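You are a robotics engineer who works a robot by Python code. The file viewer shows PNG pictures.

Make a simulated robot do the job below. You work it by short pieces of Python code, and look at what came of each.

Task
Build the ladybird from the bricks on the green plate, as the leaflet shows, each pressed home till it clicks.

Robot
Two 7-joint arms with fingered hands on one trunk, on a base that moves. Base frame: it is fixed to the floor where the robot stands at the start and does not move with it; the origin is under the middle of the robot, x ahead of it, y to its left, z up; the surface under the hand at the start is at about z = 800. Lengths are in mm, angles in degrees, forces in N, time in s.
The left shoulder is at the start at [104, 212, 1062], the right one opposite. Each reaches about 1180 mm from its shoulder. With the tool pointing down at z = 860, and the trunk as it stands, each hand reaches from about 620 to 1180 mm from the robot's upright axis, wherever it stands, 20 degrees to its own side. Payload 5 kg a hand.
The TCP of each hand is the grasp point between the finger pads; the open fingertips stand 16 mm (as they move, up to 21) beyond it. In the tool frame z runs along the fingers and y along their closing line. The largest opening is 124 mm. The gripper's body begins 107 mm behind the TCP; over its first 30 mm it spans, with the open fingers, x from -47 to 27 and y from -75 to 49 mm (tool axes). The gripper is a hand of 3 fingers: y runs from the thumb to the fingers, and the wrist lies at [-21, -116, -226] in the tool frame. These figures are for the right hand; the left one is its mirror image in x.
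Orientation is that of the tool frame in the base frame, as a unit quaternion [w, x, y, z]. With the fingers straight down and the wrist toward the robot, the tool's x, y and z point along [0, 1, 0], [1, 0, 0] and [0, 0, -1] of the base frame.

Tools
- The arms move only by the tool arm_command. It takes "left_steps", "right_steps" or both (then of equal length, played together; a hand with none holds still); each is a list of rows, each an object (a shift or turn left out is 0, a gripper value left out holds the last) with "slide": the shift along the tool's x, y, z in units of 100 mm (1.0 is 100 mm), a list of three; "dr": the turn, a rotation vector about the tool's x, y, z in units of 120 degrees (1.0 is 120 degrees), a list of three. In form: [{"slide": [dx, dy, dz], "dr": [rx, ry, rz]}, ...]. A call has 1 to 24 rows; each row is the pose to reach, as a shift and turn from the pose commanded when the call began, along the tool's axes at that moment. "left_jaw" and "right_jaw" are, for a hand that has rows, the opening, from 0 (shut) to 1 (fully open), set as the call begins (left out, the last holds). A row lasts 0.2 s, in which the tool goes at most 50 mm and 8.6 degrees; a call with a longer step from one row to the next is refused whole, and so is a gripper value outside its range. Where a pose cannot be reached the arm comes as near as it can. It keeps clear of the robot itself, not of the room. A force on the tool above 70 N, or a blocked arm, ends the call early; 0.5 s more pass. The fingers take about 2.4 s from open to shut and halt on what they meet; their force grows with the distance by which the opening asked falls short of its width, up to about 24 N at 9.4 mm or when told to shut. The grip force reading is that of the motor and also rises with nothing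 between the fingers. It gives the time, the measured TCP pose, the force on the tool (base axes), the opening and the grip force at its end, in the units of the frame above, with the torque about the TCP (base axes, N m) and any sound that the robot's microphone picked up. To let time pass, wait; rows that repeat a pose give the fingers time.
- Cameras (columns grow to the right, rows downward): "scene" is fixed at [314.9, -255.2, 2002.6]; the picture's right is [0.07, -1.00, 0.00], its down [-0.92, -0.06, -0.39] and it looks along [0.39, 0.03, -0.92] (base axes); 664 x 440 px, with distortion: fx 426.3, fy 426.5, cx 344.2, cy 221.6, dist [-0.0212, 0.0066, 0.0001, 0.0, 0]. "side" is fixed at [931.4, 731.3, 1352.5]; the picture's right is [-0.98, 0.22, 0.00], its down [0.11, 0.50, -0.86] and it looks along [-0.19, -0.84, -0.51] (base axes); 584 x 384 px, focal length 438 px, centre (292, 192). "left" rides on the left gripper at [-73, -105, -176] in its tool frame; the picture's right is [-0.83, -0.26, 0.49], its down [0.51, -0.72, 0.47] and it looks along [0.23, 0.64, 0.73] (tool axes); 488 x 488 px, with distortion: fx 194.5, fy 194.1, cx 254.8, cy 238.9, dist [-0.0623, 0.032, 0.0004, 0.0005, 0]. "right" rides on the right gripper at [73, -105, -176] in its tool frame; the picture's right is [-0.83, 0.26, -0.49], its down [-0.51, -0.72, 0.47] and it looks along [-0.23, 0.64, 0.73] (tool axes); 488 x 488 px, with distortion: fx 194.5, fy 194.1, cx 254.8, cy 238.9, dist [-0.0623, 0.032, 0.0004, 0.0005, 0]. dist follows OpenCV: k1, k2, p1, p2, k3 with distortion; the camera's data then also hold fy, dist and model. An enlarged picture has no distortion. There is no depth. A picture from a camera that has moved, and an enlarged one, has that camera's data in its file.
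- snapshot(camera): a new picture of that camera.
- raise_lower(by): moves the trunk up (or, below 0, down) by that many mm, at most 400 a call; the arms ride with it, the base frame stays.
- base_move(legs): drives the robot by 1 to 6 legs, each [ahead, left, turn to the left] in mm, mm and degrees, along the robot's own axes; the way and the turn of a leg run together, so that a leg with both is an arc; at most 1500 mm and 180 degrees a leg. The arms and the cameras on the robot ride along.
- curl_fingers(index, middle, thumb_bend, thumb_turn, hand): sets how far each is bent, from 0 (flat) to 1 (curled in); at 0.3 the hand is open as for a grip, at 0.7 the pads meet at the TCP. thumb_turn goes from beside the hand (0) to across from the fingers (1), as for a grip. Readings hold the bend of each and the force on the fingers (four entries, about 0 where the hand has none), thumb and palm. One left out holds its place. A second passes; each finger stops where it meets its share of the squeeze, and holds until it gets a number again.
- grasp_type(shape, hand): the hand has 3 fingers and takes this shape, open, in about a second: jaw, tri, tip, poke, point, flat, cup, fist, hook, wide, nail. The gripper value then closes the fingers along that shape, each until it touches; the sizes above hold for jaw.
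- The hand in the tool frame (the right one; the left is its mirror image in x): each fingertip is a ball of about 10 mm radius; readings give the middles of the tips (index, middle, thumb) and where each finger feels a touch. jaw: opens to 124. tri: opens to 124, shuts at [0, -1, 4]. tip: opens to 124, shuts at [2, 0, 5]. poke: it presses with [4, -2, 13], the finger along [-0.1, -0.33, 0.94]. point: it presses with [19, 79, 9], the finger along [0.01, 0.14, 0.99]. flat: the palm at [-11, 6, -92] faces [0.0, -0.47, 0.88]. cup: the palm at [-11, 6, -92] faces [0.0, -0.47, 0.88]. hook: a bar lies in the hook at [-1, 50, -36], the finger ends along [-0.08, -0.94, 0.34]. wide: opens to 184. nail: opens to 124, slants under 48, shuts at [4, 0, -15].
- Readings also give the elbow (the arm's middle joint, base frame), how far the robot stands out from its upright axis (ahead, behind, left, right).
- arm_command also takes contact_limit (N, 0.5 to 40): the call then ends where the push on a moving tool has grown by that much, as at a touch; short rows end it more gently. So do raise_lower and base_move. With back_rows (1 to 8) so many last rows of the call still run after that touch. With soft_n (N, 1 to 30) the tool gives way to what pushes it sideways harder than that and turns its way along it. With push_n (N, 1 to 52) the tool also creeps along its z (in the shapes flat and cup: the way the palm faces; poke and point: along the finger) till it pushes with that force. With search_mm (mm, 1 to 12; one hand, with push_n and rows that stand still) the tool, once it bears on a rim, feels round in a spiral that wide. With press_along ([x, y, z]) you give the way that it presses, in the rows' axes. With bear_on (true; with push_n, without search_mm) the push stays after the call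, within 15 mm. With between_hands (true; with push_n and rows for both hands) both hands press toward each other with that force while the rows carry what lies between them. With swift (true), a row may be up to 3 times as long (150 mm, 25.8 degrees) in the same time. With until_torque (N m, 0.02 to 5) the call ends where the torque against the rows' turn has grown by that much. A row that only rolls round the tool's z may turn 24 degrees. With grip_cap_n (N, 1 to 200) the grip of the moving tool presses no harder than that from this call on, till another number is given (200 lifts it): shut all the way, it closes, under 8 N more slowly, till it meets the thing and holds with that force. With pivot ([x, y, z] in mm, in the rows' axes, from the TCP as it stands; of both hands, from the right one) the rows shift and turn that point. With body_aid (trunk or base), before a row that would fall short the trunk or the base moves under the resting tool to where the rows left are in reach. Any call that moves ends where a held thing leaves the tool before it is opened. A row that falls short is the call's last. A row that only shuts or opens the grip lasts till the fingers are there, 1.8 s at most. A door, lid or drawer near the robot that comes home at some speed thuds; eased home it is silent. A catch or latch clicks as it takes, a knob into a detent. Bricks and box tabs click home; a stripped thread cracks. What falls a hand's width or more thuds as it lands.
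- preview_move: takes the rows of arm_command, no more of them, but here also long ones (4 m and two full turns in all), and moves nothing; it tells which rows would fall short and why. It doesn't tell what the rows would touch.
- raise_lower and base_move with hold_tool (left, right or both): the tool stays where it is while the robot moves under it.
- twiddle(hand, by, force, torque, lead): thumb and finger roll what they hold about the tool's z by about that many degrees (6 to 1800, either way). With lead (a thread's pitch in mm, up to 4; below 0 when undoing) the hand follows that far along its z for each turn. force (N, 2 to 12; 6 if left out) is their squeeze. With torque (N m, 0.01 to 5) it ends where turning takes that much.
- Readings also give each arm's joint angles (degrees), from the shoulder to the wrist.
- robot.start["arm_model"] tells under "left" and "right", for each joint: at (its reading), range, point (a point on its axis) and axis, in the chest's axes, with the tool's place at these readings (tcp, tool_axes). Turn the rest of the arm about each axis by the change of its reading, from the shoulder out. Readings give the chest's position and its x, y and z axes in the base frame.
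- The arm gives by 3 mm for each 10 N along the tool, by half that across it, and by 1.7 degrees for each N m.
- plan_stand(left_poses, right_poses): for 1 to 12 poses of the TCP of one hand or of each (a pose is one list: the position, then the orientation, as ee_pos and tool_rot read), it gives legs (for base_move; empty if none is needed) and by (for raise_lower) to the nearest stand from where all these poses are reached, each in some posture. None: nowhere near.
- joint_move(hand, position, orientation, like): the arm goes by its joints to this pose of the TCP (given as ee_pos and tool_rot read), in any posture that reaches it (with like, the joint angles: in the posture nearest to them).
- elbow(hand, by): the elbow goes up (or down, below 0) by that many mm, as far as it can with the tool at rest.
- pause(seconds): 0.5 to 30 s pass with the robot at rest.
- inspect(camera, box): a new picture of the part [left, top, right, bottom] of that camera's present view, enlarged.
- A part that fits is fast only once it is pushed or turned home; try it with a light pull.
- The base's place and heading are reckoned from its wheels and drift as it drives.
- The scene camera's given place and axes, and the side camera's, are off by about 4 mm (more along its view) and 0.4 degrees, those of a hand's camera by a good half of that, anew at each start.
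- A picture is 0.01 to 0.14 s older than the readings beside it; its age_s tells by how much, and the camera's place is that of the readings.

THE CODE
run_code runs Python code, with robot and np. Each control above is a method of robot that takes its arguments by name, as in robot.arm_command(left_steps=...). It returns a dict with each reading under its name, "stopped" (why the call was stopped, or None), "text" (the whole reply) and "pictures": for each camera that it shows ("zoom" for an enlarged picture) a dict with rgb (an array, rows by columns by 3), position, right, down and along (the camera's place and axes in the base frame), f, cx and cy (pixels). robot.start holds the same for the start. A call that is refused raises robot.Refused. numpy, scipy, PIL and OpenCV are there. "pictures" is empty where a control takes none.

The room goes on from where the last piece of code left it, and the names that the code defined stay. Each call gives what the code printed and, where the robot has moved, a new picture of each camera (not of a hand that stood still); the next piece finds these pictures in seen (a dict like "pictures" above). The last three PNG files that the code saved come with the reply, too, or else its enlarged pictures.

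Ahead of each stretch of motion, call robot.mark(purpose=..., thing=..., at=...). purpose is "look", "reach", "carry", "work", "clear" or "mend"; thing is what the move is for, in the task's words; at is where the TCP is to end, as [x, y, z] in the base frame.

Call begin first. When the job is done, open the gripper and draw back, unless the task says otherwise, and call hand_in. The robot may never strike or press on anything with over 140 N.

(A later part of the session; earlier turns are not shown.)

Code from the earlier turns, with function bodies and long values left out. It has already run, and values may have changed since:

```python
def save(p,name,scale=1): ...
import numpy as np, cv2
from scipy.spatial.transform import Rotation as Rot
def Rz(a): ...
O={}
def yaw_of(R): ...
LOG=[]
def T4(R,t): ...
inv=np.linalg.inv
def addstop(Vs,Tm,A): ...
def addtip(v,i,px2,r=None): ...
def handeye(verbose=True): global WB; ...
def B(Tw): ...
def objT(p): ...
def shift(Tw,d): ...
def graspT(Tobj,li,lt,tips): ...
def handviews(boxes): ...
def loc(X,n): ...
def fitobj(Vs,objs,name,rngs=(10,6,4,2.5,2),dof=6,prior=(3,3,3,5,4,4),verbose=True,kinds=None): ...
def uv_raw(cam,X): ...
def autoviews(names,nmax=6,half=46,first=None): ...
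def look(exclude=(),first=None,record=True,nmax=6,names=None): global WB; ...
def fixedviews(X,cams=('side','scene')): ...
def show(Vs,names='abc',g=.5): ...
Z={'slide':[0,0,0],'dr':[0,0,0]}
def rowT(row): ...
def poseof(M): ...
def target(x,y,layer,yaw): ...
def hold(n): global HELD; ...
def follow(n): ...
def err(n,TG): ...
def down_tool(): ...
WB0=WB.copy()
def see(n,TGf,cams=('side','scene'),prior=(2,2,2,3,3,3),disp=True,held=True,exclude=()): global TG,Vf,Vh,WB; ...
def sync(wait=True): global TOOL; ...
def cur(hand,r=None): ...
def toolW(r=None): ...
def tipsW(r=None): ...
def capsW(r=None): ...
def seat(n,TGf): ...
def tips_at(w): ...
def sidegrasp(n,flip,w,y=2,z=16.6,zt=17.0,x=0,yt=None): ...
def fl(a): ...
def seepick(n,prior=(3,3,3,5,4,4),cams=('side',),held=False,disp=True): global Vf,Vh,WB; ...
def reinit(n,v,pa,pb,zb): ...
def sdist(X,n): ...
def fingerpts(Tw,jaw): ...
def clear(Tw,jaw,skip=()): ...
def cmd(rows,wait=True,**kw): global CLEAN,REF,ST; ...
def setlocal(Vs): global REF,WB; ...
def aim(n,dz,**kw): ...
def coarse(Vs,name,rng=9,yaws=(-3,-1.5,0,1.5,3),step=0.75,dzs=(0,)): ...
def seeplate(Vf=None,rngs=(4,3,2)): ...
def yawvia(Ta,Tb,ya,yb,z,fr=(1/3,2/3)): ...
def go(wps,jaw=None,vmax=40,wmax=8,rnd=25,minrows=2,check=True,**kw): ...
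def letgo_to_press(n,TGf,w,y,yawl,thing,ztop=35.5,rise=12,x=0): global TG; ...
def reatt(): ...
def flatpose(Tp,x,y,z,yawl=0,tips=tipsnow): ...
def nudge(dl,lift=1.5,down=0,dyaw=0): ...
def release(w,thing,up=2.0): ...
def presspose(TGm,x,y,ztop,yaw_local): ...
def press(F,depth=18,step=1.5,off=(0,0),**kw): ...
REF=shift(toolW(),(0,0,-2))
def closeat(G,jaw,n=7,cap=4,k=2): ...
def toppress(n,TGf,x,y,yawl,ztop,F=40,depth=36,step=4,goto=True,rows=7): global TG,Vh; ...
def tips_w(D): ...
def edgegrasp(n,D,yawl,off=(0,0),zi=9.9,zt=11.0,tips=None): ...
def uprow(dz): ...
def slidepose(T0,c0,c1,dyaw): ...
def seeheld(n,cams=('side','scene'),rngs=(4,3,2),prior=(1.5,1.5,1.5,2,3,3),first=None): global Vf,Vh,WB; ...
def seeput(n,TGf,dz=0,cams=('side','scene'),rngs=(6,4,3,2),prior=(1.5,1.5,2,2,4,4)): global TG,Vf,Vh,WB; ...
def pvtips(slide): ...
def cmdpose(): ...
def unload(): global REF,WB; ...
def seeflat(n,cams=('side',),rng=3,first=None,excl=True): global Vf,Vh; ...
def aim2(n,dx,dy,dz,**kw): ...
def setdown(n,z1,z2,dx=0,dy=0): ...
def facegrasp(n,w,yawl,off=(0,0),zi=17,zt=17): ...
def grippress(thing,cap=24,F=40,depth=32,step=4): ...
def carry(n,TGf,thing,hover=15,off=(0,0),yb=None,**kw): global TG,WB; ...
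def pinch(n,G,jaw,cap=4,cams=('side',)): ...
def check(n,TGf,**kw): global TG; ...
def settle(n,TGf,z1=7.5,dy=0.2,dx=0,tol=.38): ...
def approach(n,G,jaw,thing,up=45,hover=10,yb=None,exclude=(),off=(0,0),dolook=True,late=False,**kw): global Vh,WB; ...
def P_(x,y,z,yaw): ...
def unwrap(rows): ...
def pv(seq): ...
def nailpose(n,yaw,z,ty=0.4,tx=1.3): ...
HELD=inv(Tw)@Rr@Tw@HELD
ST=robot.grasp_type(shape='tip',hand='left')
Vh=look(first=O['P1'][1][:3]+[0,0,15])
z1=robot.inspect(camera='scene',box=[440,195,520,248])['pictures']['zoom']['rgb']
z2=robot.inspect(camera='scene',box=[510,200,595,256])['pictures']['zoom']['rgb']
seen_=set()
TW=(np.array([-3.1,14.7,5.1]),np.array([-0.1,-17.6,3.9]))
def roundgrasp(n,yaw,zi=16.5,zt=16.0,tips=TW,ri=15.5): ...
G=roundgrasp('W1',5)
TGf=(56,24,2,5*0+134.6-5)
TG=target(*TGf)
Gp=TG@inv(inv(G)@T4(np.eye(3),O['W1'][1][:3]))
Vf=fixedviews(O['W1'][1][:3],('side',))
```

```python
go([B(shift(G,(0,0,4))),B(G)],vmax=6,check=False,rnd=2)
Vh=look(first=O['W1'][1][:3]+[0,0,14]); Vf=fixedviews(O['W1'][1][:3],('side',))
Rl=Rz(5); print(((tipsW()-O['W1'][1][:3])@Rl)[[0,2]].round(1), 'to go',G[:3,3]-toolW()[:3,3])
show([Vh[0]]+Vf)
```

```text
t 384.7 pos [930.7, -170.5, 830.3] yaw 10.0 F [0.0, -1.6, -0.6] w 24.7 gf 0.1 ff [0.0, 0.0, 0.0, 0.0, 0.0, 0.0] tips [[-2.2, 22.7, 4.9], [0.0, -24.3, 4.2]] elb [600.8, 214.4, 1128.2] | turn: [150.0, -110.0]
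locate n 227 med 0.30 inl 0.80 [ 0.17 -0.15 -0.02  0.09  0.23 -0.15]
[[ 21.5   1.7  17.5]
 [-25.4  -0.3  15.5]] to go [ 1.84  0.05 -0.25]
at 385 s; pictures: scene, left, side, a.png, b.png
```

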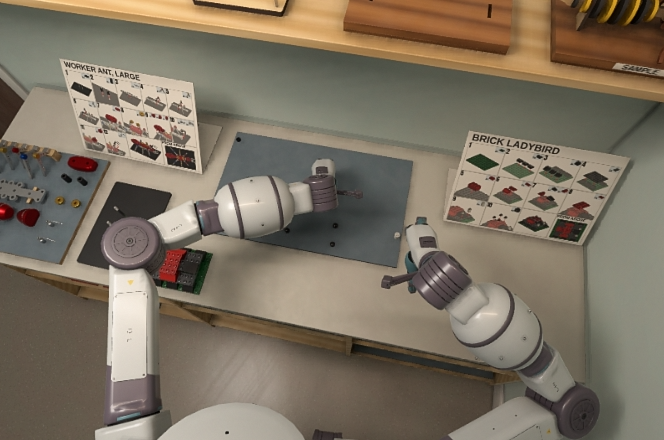

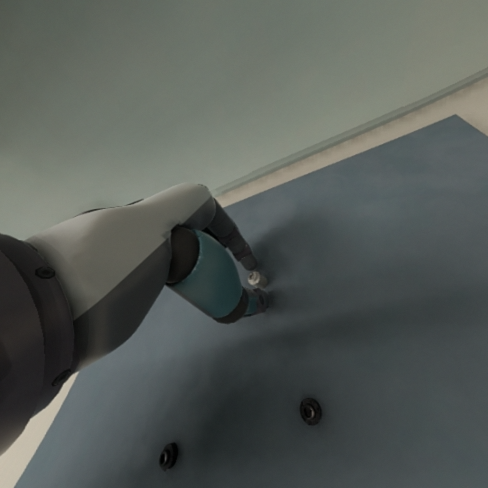

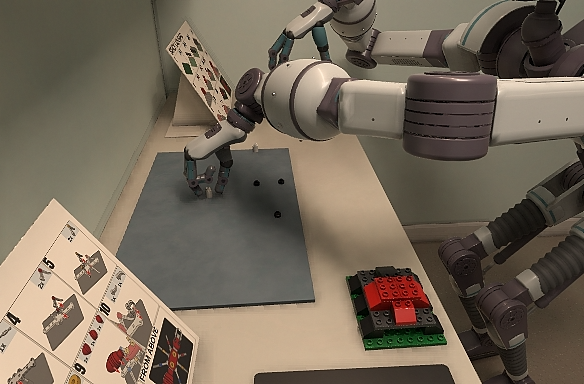

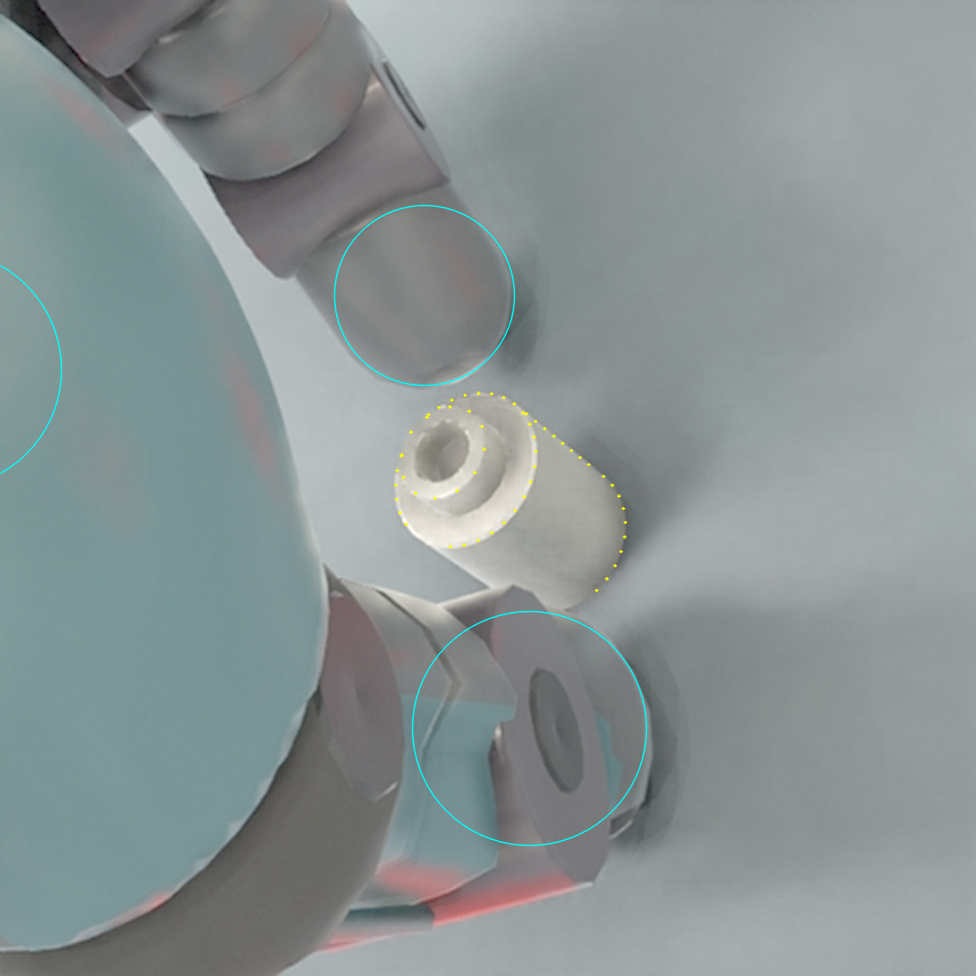

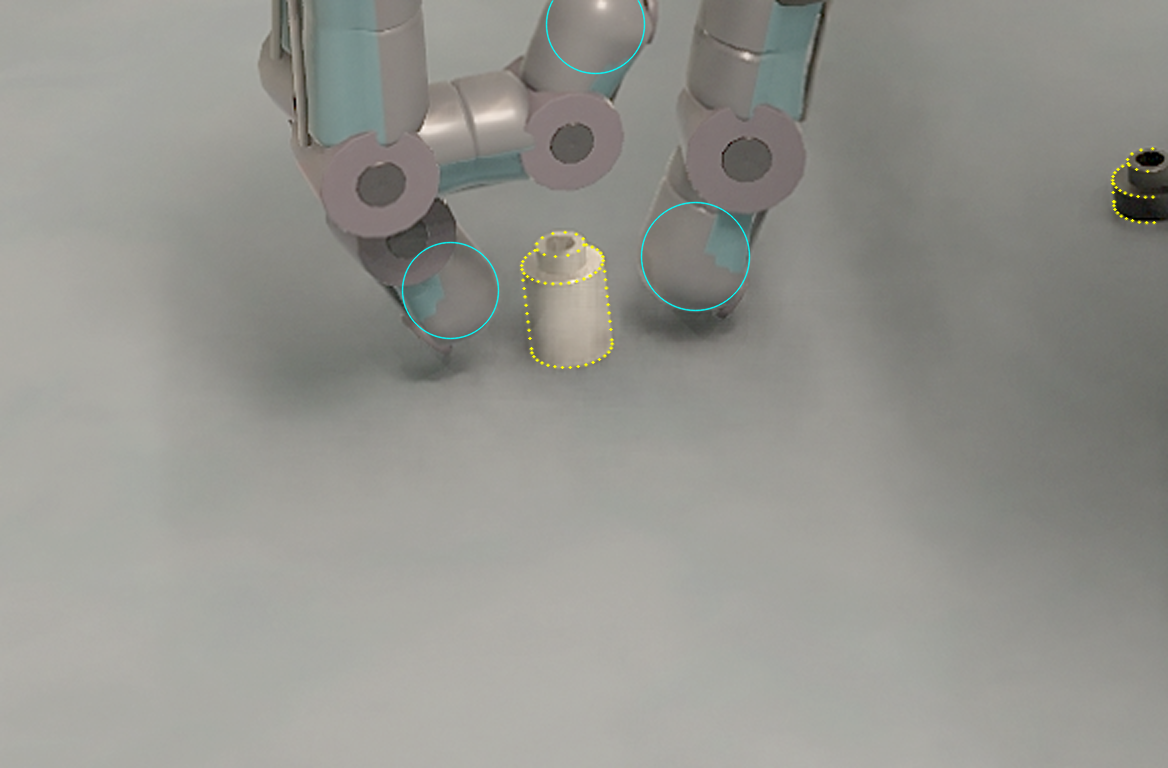

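```python
closeat(shift(G,(-0.5,-0.1,-0.2)),8.8,n=6,cap=4)
if ST['left_finger forces'][0]<1: cmd([Z]*2)
Vh=look(exclude=['W1'],first=O['W1'][1][:3]+[0,0,14]); Vf=fixedviews(O['W1'][1][:3])
fitobj([Vh[0]]+Vf,O,'W1',rngs=(6,4,3,2),prior=(2,2,1,0.01,6,6)); hold('W1')
print(((tipsW()-O['W1'][1][:3])@Rl)[[0,2]].round(1)); print(HELD.round(2))
show([Vh[0]]+Vf)
```

```text
t 386.0 pos [931.5, -169.3, 828.9] yaw 10.6 F [-0.2, 0.1, 0.9] w 10.7 gf 3.1 ff [3.6, 0.0, 0.1, 0.0, 3.5, 0.1] tips [[-1.9, 16.4, 4.7], [-0.1, -16.5, 4.5]] elb [599.6, 211.3, 1129.9] | left_mean force: [0.16, -0.39, 0.59] / left_touch: [[-1.5, 8.4, 5.5], -, [-2.3, -6.8, 4.0]] / turn: [150.0, -110.0]
locate n 157 med 0.23 inl 0.78 [-0.02 -0.14  0.21  0.37  0.32  0.56]
fit W1 [ 931.81 -168.    807.55   -0.      0.56   -0.2 ] n [42, 57] med 0.24 inl 0.87 sd [0.13 0.1  0.08 0.   0.33 0.42]
[[ 15.7   2.2  16.1]
 [-17.2   0.8  14.8]]
[[-0.18  0.98 -0.   -2.61]
 [ 0.98  0.18  0.04 -0.17]
 [ 0.04  0.   -1.   20.02]
 [ 0.    0.    0.    1.  ]]
at 386 s; pictures: scene, left, side, a.png, b.png, c.png
```

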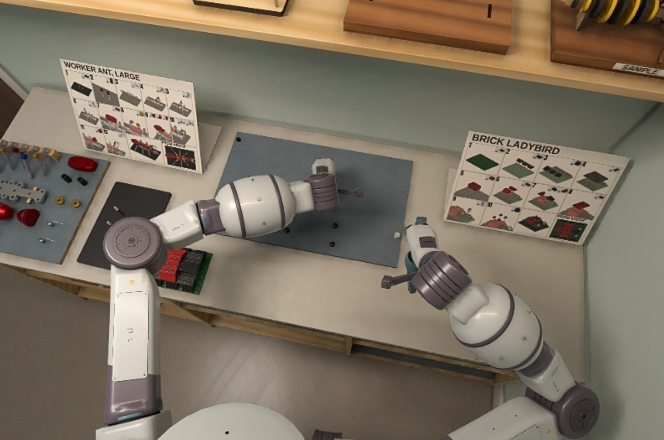

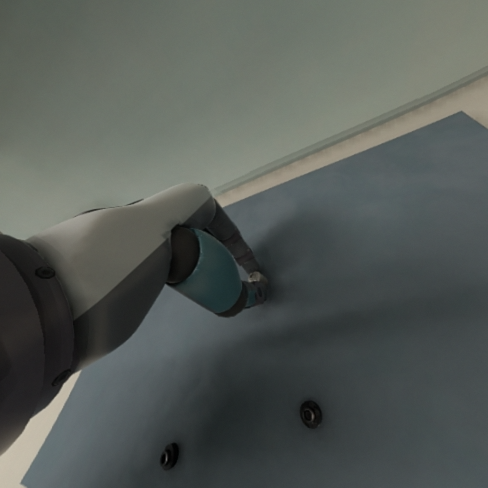

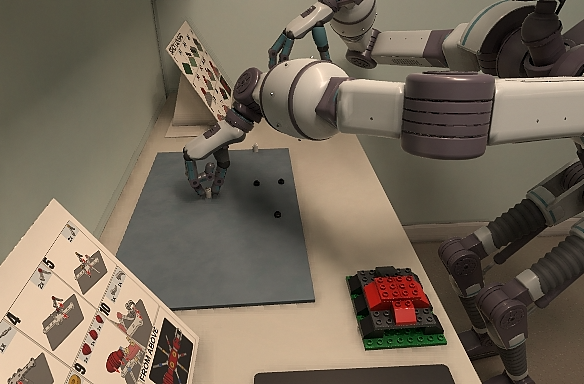

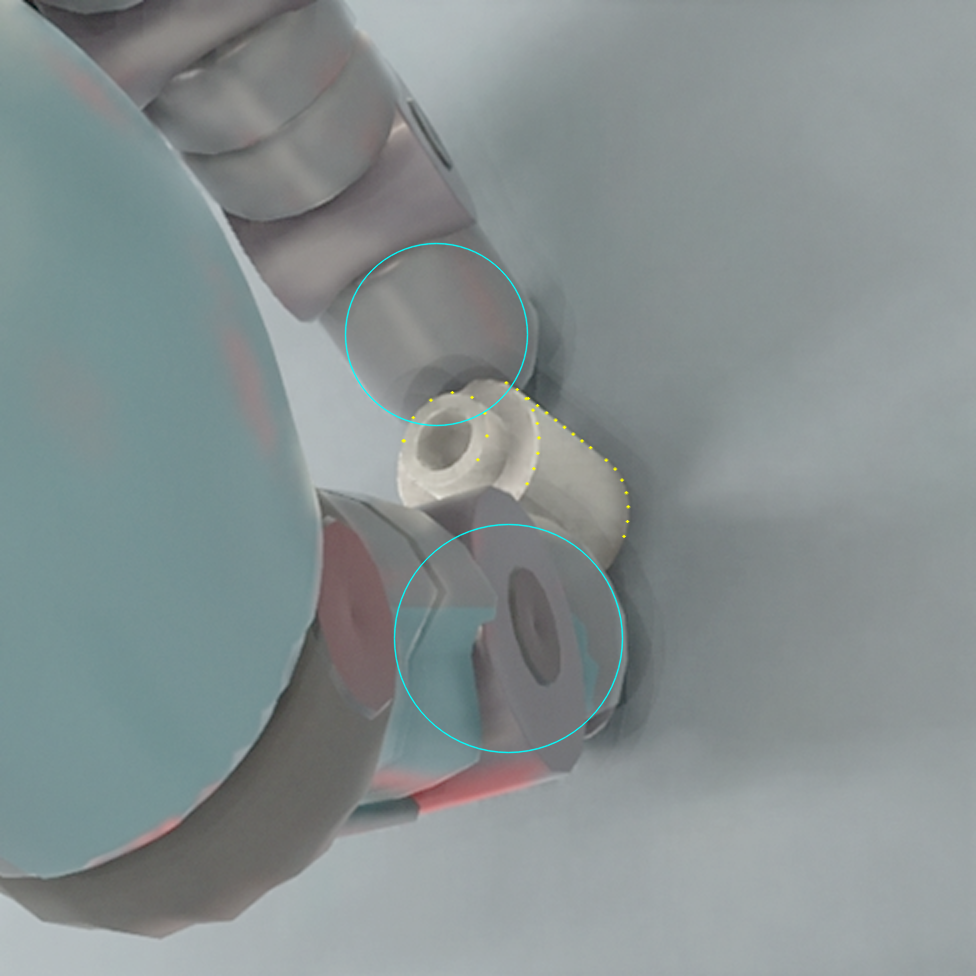

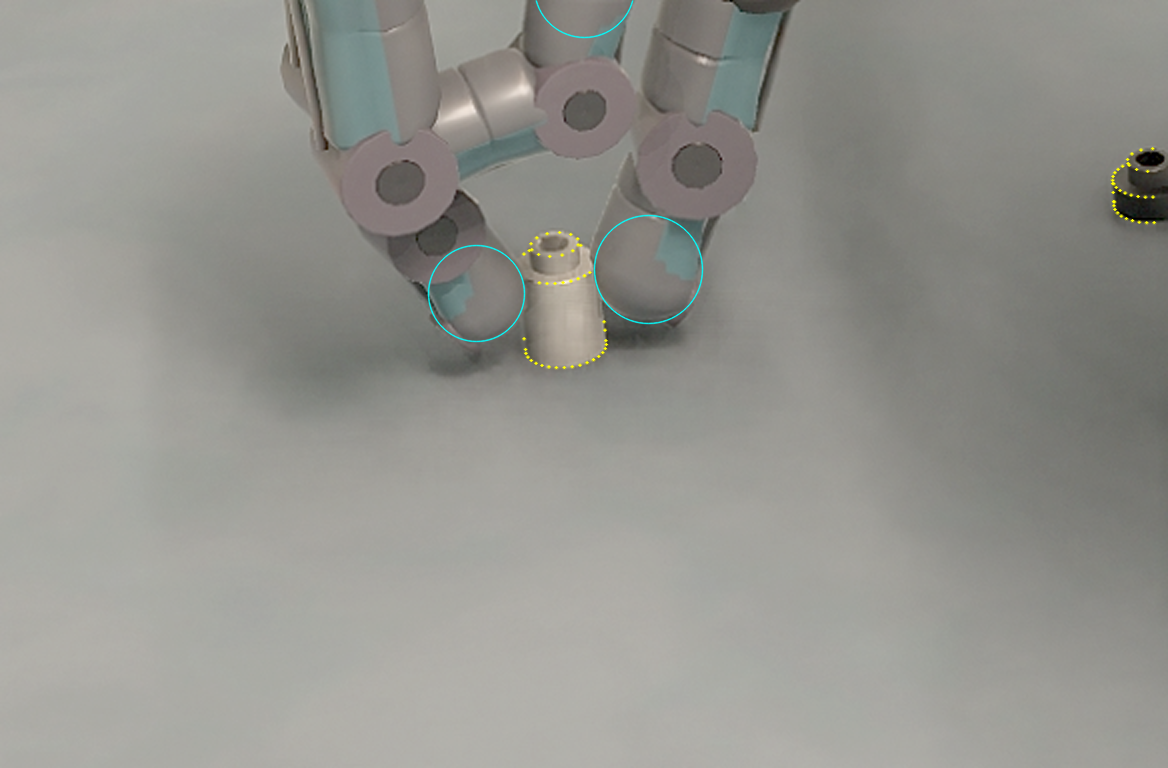

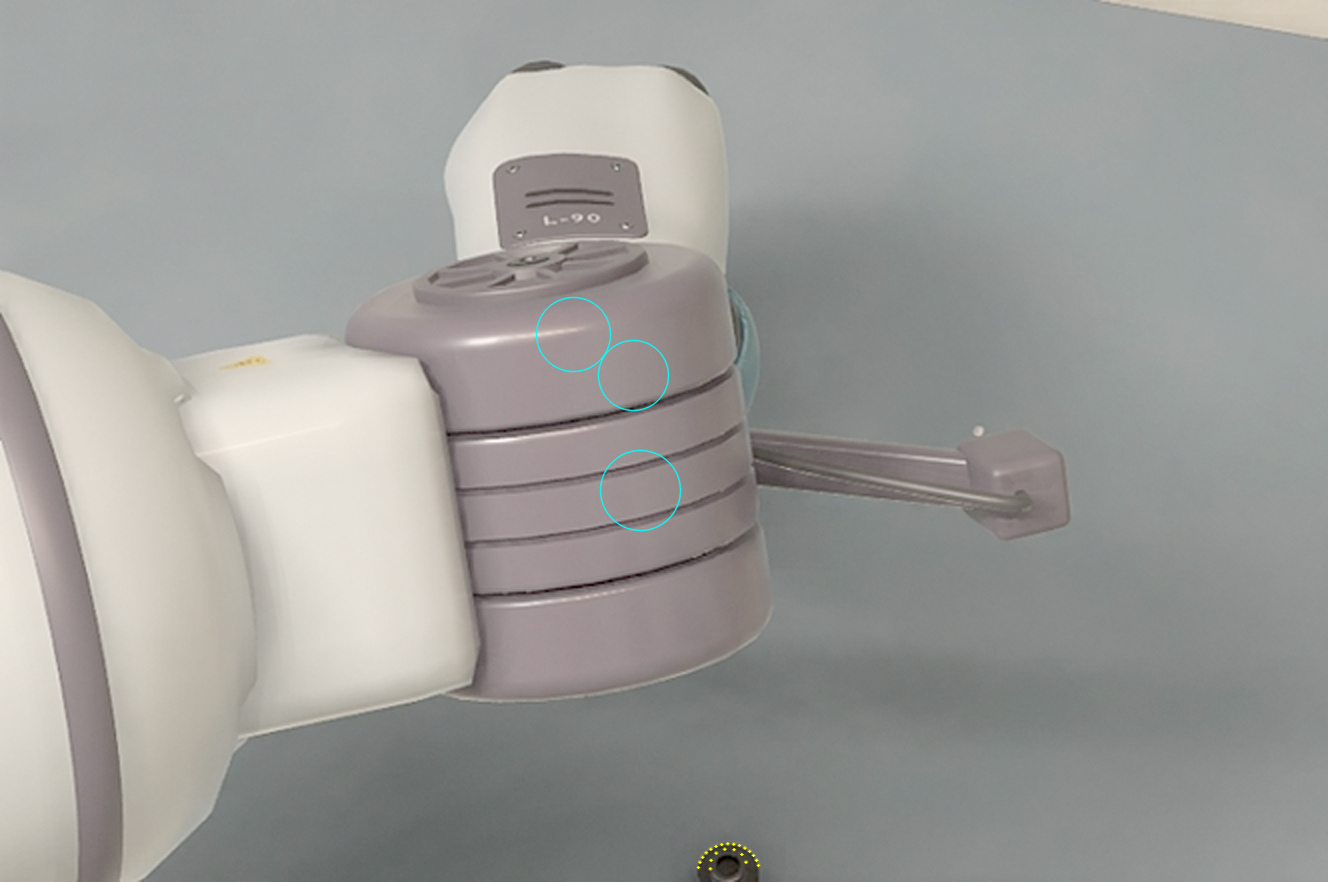

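```python
TGf=(56,24,2,147.5)
seeplate()
carry('W1',TGf,'white round brick',hover=14)
PRI=(1.5,1.5,1.5,0.01,3,3)
e=check('W1',TGf,prior=PRI); print(HELD.round(2))
show([Vh[0]]+Vf)
```

```text
fit green [651.46 250.02 799.77 -97.81   0.     0.  ] n [334, 582] med 0.18 inl 0.88 sd [0.02 0.02 0.02]
cmdpose res 0.3 vs reading [-0.8  0.8  1.1] [-0.01  0.09  0.05]
t 389.5 pos [666.2, 187.7, 866.2] yaw 60.4 F [0.3, 0.8, 0.5] w 10.6 gf 3.8 ff [3.3, 0.2, 0.0, 0.1, 3.4, 0.0] tips [[-1.9, 16.4, 4.7], [-0.1, -16.5, 4.5]] elb [416.0, 493.0, 1149.9] | left_touch: [[-2.2, 8.1, 4.4], -, [-2.9, -6.7, 4.1]] / turn: [290.0, -40.0]
fit green [651.51 250.   799.77 -97.78   0.     0.  ] n [341, 186] med 0.29 inl 0.88 sd [0.03 0.03 0.03]
locate n 1124 med 0.33 inl 0.86 [ 0.08 -0.08 -0.06  1.57  0.9  -0.28]
fit W1 [665.86 189.08 845.29  49.72  -1.45   0.5 ] n [49] med 0.14 inl 0.95 sd [0.09 0.64 0.94 0.   0.52 0.32]
tips [[15.6, 3.8, 16.3], [-17.0, -0.5, 14.3]]
ERR [-2.87 -0.01 13.52  0.   -0.56  1.43]
[[-0.18  0.98 -0.   -2.73]
 [ 0.98  0.18  0.07 -0.7 ]
 [ 0.07  0.01 -1.   19.89]
 [ 0.    0.    0.    1.  ]]
at 389 s; pictures: scene, left, side, a.png, b.png, c.png
```

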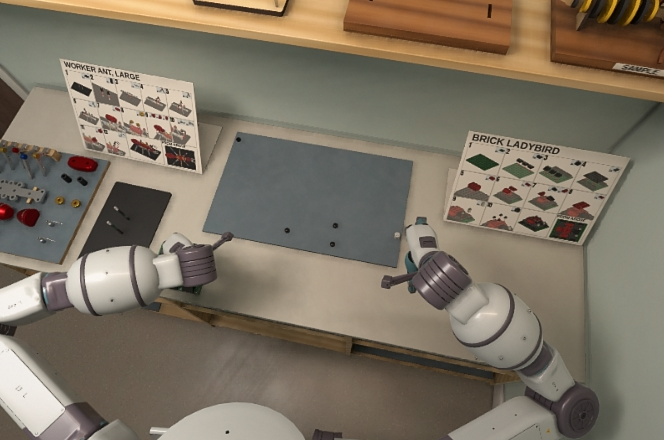

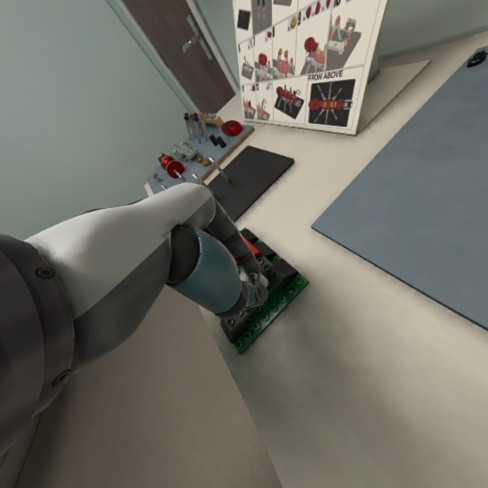

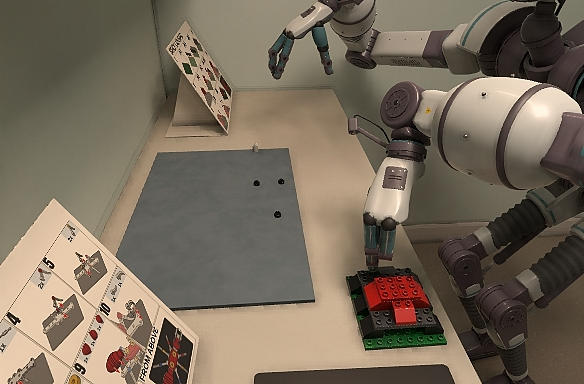

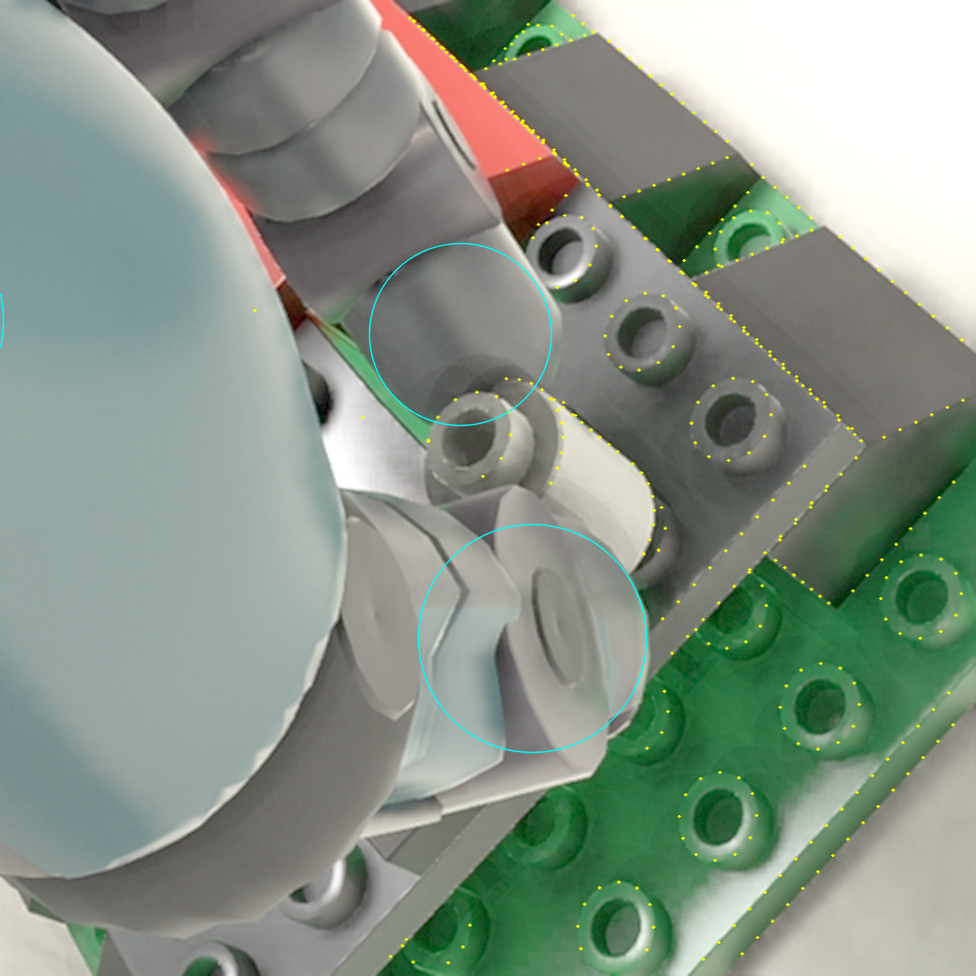

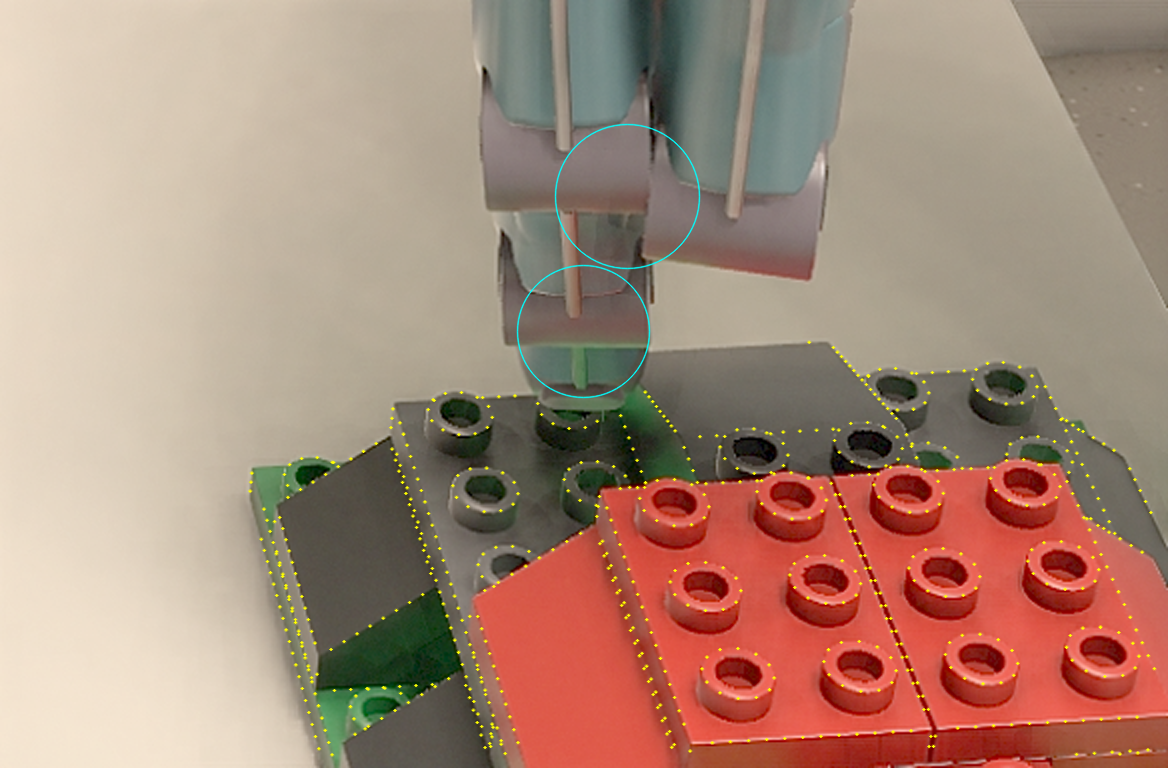

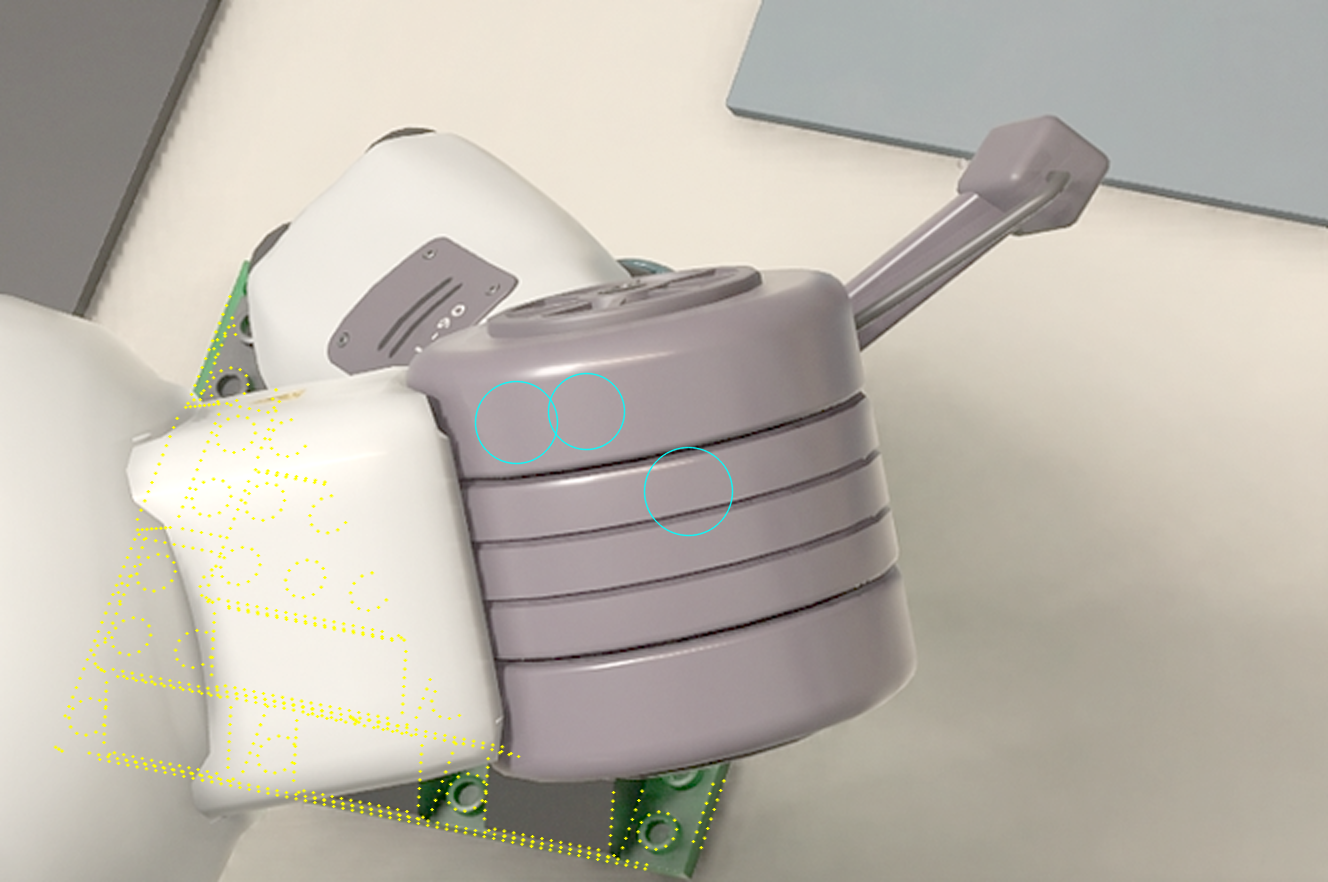

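```python
H0=HELD.copy()
HELD=np.array([[-0.18,0.98,0,-2.61],[0.98,0.18,0.04,-0.17],[0.04,0,-1,20.02],[0,0,0,1.]]); HELD[:3,:3]=Rot.from_matrix(HELD[:3,:3]).as_matrix()
PRI=(.5,.5,.3,0.01,1.2,1.2)
follow('W1'); fitobj([Vh[0]],O,'W1',rngs=(3,2,1.5),prior=PRI); hold('W1'); print(err('W1',TG),HELD.round(3))
H1=HELD.copy()
setdown('W1',7.5,2.6,dx=0,dy=0)
e=check('W1',TGf,prior=PRI,cams=('side',)); print(HELD.round(2))
show([Vh[0]]+Vf)
```

```text
fit W1 [665.91 189.33 845.15  49.91  -1.01   0.34] n [47] med 0.24 inl 0.94 sd [0.09 0.24 0.27 0.   0.49 0.32]
[-2.65  0.11 13.38  0.19 -0.39  0.99] [[-0.18  0.98 -0.   -2.65]
 [ 0.98  0.18  0.06 -0.47]
 [ 0.06  0.01 -1.   20.04]
 [ 0.    0.    0.    1.  ]]
t 390.5 pos [668.8, 189.9, 857.1] yaw 60.2 F [-1.1, 1.5, 3.9] w 10.6 gf 4.1 ff [4.2, 0.1, 0.1, 0.0, 4.0, 0.0] tips [[-1.9, 16.4, 4.7], [0.8, -17.0, 2.5]] elb [421.1, 492.7, 1147.3] | left_touch: [[-1.3, 9.2, 5.1], -, [-0.3, -7.3, 4.8]] / turn: [290.0, -40.0]
fit green [651.54 250.   799.77 -97.76   0.     0.  ] n [342, 171] med 0.30 inl 0.83 sd [0.03 0.03 0.03]
locate n 971 med 0.30 inl 0.86 [-0.02 -0.04  0.1   0.31  1.59 -0.09]
fit W1 [668.16 192.59 835.7   49.91  -0.07   0.96] n [36] med 0.20 inl 0.81 sd [0.09 0.24 0.28 0.   0.68 0.39]
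tips [[15.3, 3.2, 16.4], [-18.1, -0.2, 16.2]]
ERR [1.26 0.55 3.93 0.17 0.69 0.68]
[[-0.18  0.98 -0.02 -1.93]
 [ 0.98  0.18  0.07 -0.36]
 [ 0.07 -0.01 -1.   19.94]
 [ 0.    0.    0.    1.  ]]
at 390 s; pictures: scene, left, side, a.png, b.png
```

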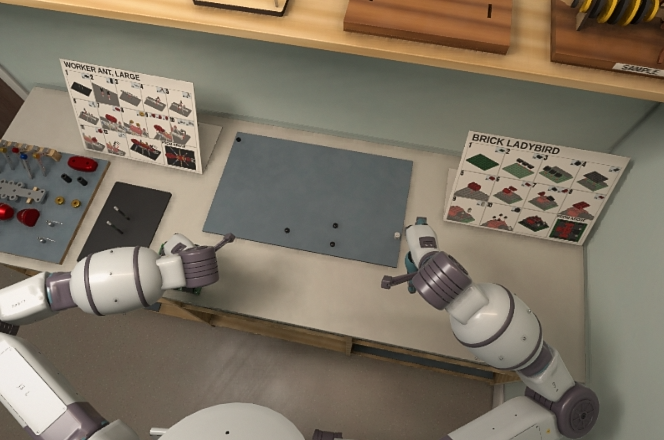

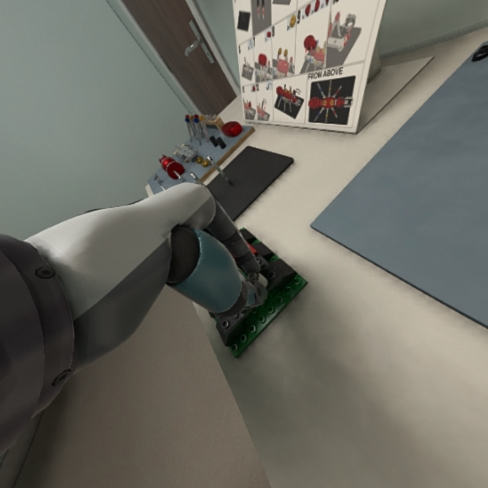

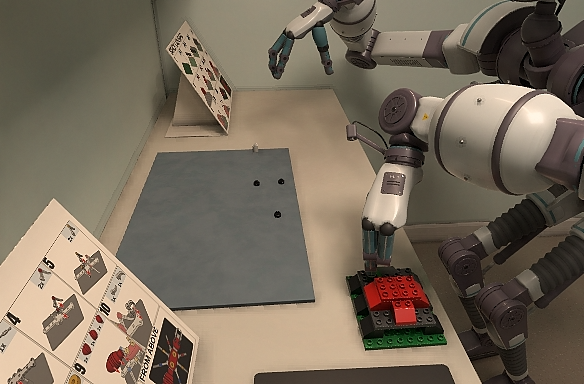

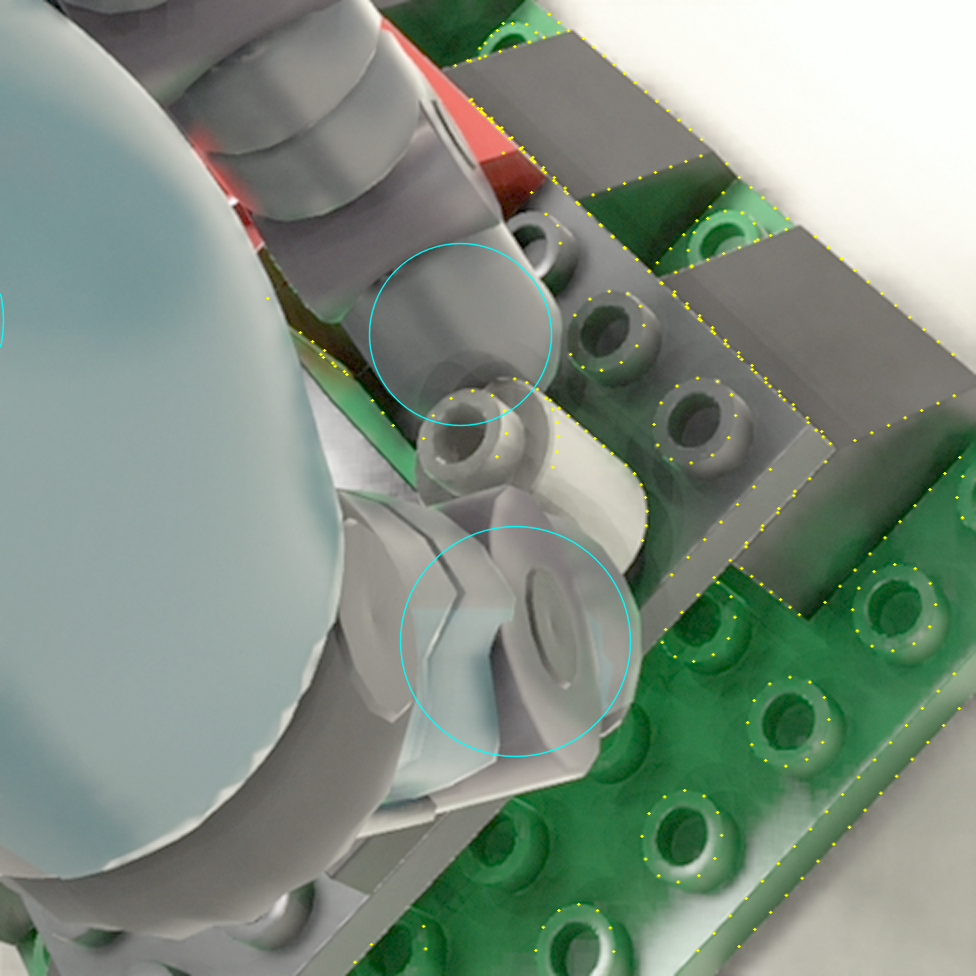

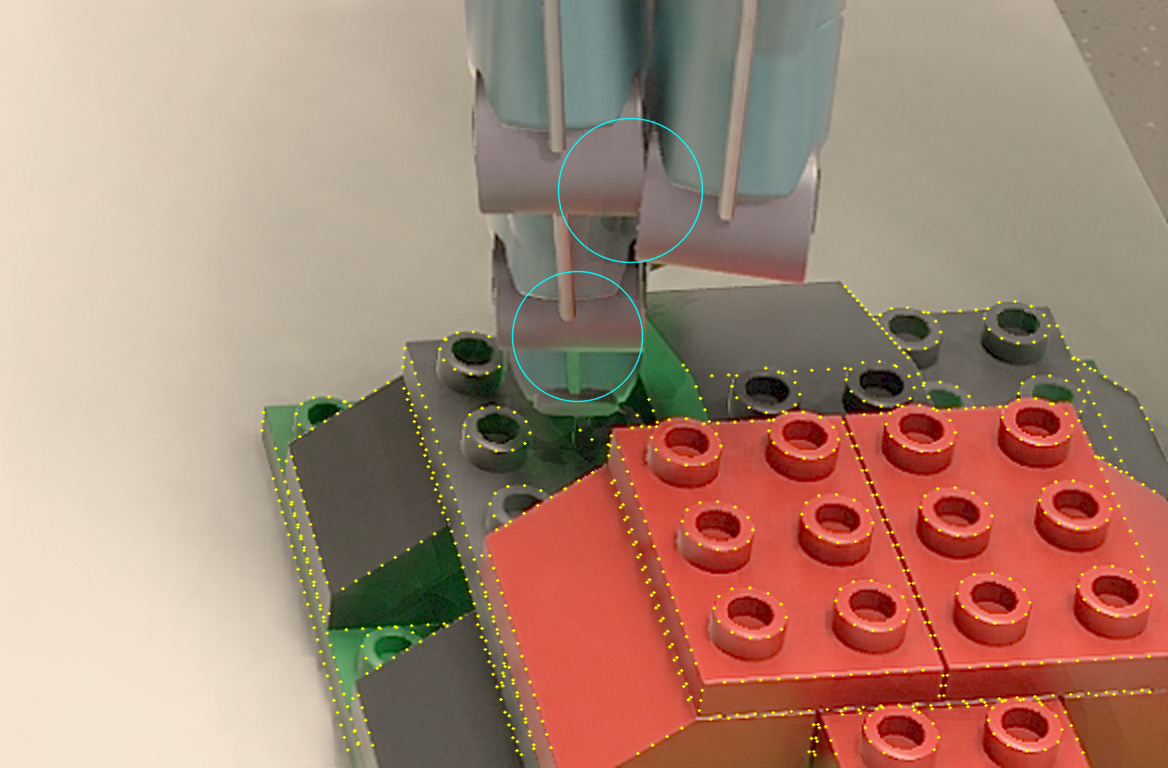

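```python
nudge([-1.2,-0.35],lift=2.4,down=0.1)
e=check('W1',TGf,prior=PRI,cams=('side',)); print(HELD.round(2))
show([Vh[0]]+Vf)
```

```text
t 391.5 pos [668.3, 187.3, 856.4] yaw 60.2 F [1.1, 0.3, 4.6] w 10.9 gf 4.2 ff [4.3, 0.0, 0.0, 0.1, 3.8, 0.0] tips [[-1.9, 16.4, 4.7], [-1.4, -16.6, 3.0]] elb [421.2, 491.5, 1146.6] | left_touch: [[-3.0, 9.3, 5.3], -, [-1.8, -8.0, 4.3]] / turn: [290.0, -40.0]
fit green [651.55 249.99 799.77 -97.75   0.     0.  ] n [336, 179] med 0.29 inl 0.82 sd [0.03 0.03 0.03]
locate n 915 med 0.30 inl 0.86 [-0.01 -0.1  -0.01 -0.01  1.36 -0.54]
fit W1 [668.91 191.38 835.52  49.91   0.36   2.51] n [38] med 0.28 inl 0.80 sd [0.1  0.28 0.28 0.   0.61 0.36]
tips [[14.8, 3.8, 16.4], [-17.8, -1.7, 15.5]]
ERR [ 0.82 -0.79  3.75  0.16  2.15  1.34]
[[-0.18  0.98 -0.05 -2.19]
 [ 0.98  0.18  0.08 -0.04]
 [ 0.08 -0.03 -1.   19.91]
 [ 0.    0.    0.    1.  ]]
at 392 s; pictures: scene, side, a.png, b.png
```

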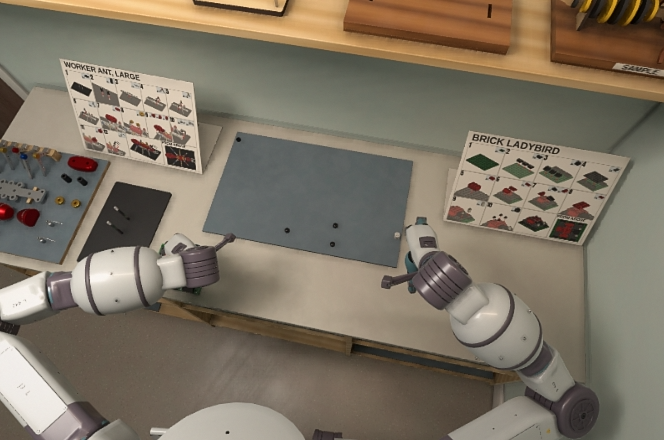

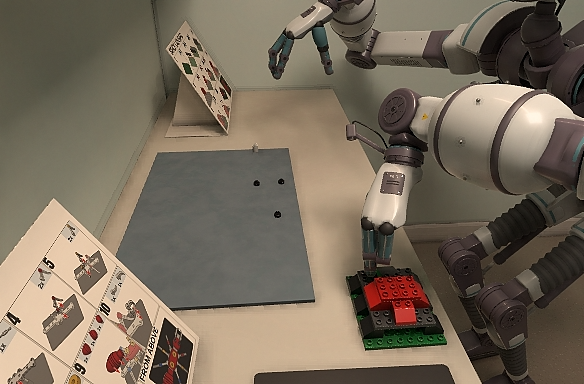

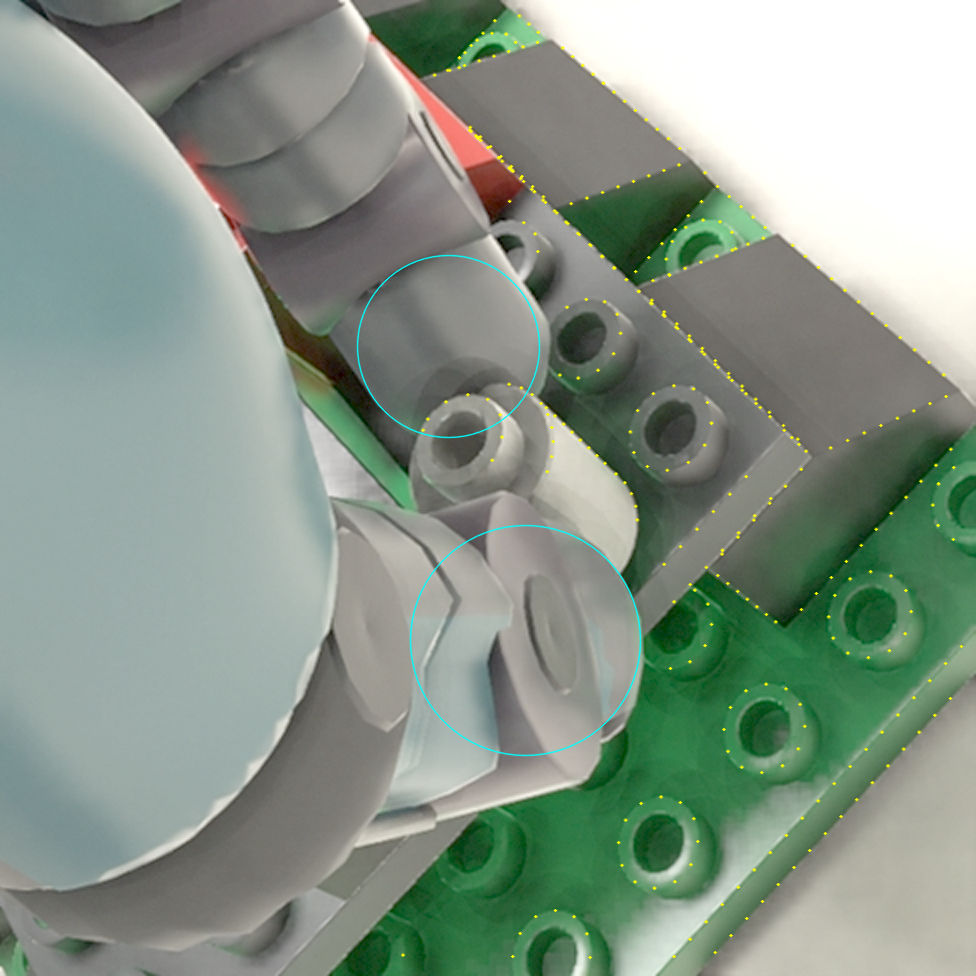

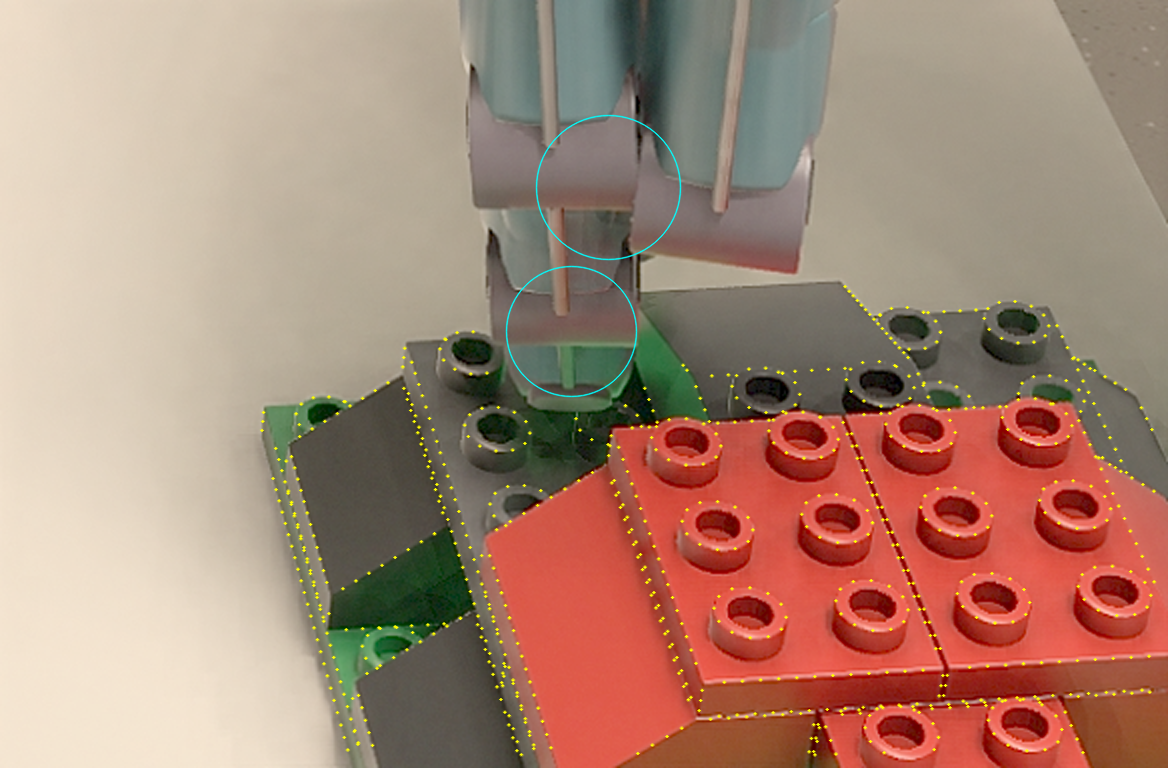

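```python
Tb=toolW().copy()
nudge([-0.75,0.7],lift=2.8,down=0.0)
e=check('W1',TGf,prior=PRI,cams=('side',)); print(HELD.round(2)); print('tool moved',(toolW()[:3,3]-Tb[:3,3])@TG[:3,:3])
show([Vh[0]]+Vf)
```

```text
t 392.4 pos [668.0, 186.0, 856.1] yaw 60.3 F [0.0, 0.8, 3.0] w 10.9 gf 4.3 ff [4.1, 0.0, 0.0, 0.1, 4.0, 0.0] tips [[-2.0, 16.1, 5.8], [-1.4, -16.6, 3.0]] elb [418.8, 491.6, 1148.5] | left_touch: [[-2.5, 8.4, 5.4], -, [-1.6, -6.5, 4.2]] / turn: [290.0, -40.0]
fit green [651.56 249.85 799.77 -97.77   0.     0.  ] n [340, 162] med 0.28 inl 0.83 sd [0.03 0.03 0.03]
locate n 942 med 0.30 inl 0.88 [-0.04 -0.04 -0.04  0.75  0.91 -1.07]
fit W1 [667.77 191.3  834.32  49.93   0.9    2.03] n [40] med 0.27 inl 0.80 sd [0.1  0.26 0.28 0.   0.55 0.35]
tips [[14.6, 3.6, 15.0], [-17.8, -1.7, 15.7]]
ERR [0.15 0.12 2.55 0.2  2.13 0.62]
[[-0.18  0.98 -0.04 -2.25]
 [ 0.98  0.18  0.06  0.21]
 [ 0.07 -0.03 -1.   19.88]
 [ 0.    0.    0.    1.  ]]
tool moved [-1.04  0.81 -1.25]
at 392 s; pictures: scene, side, a.png, b.png
```

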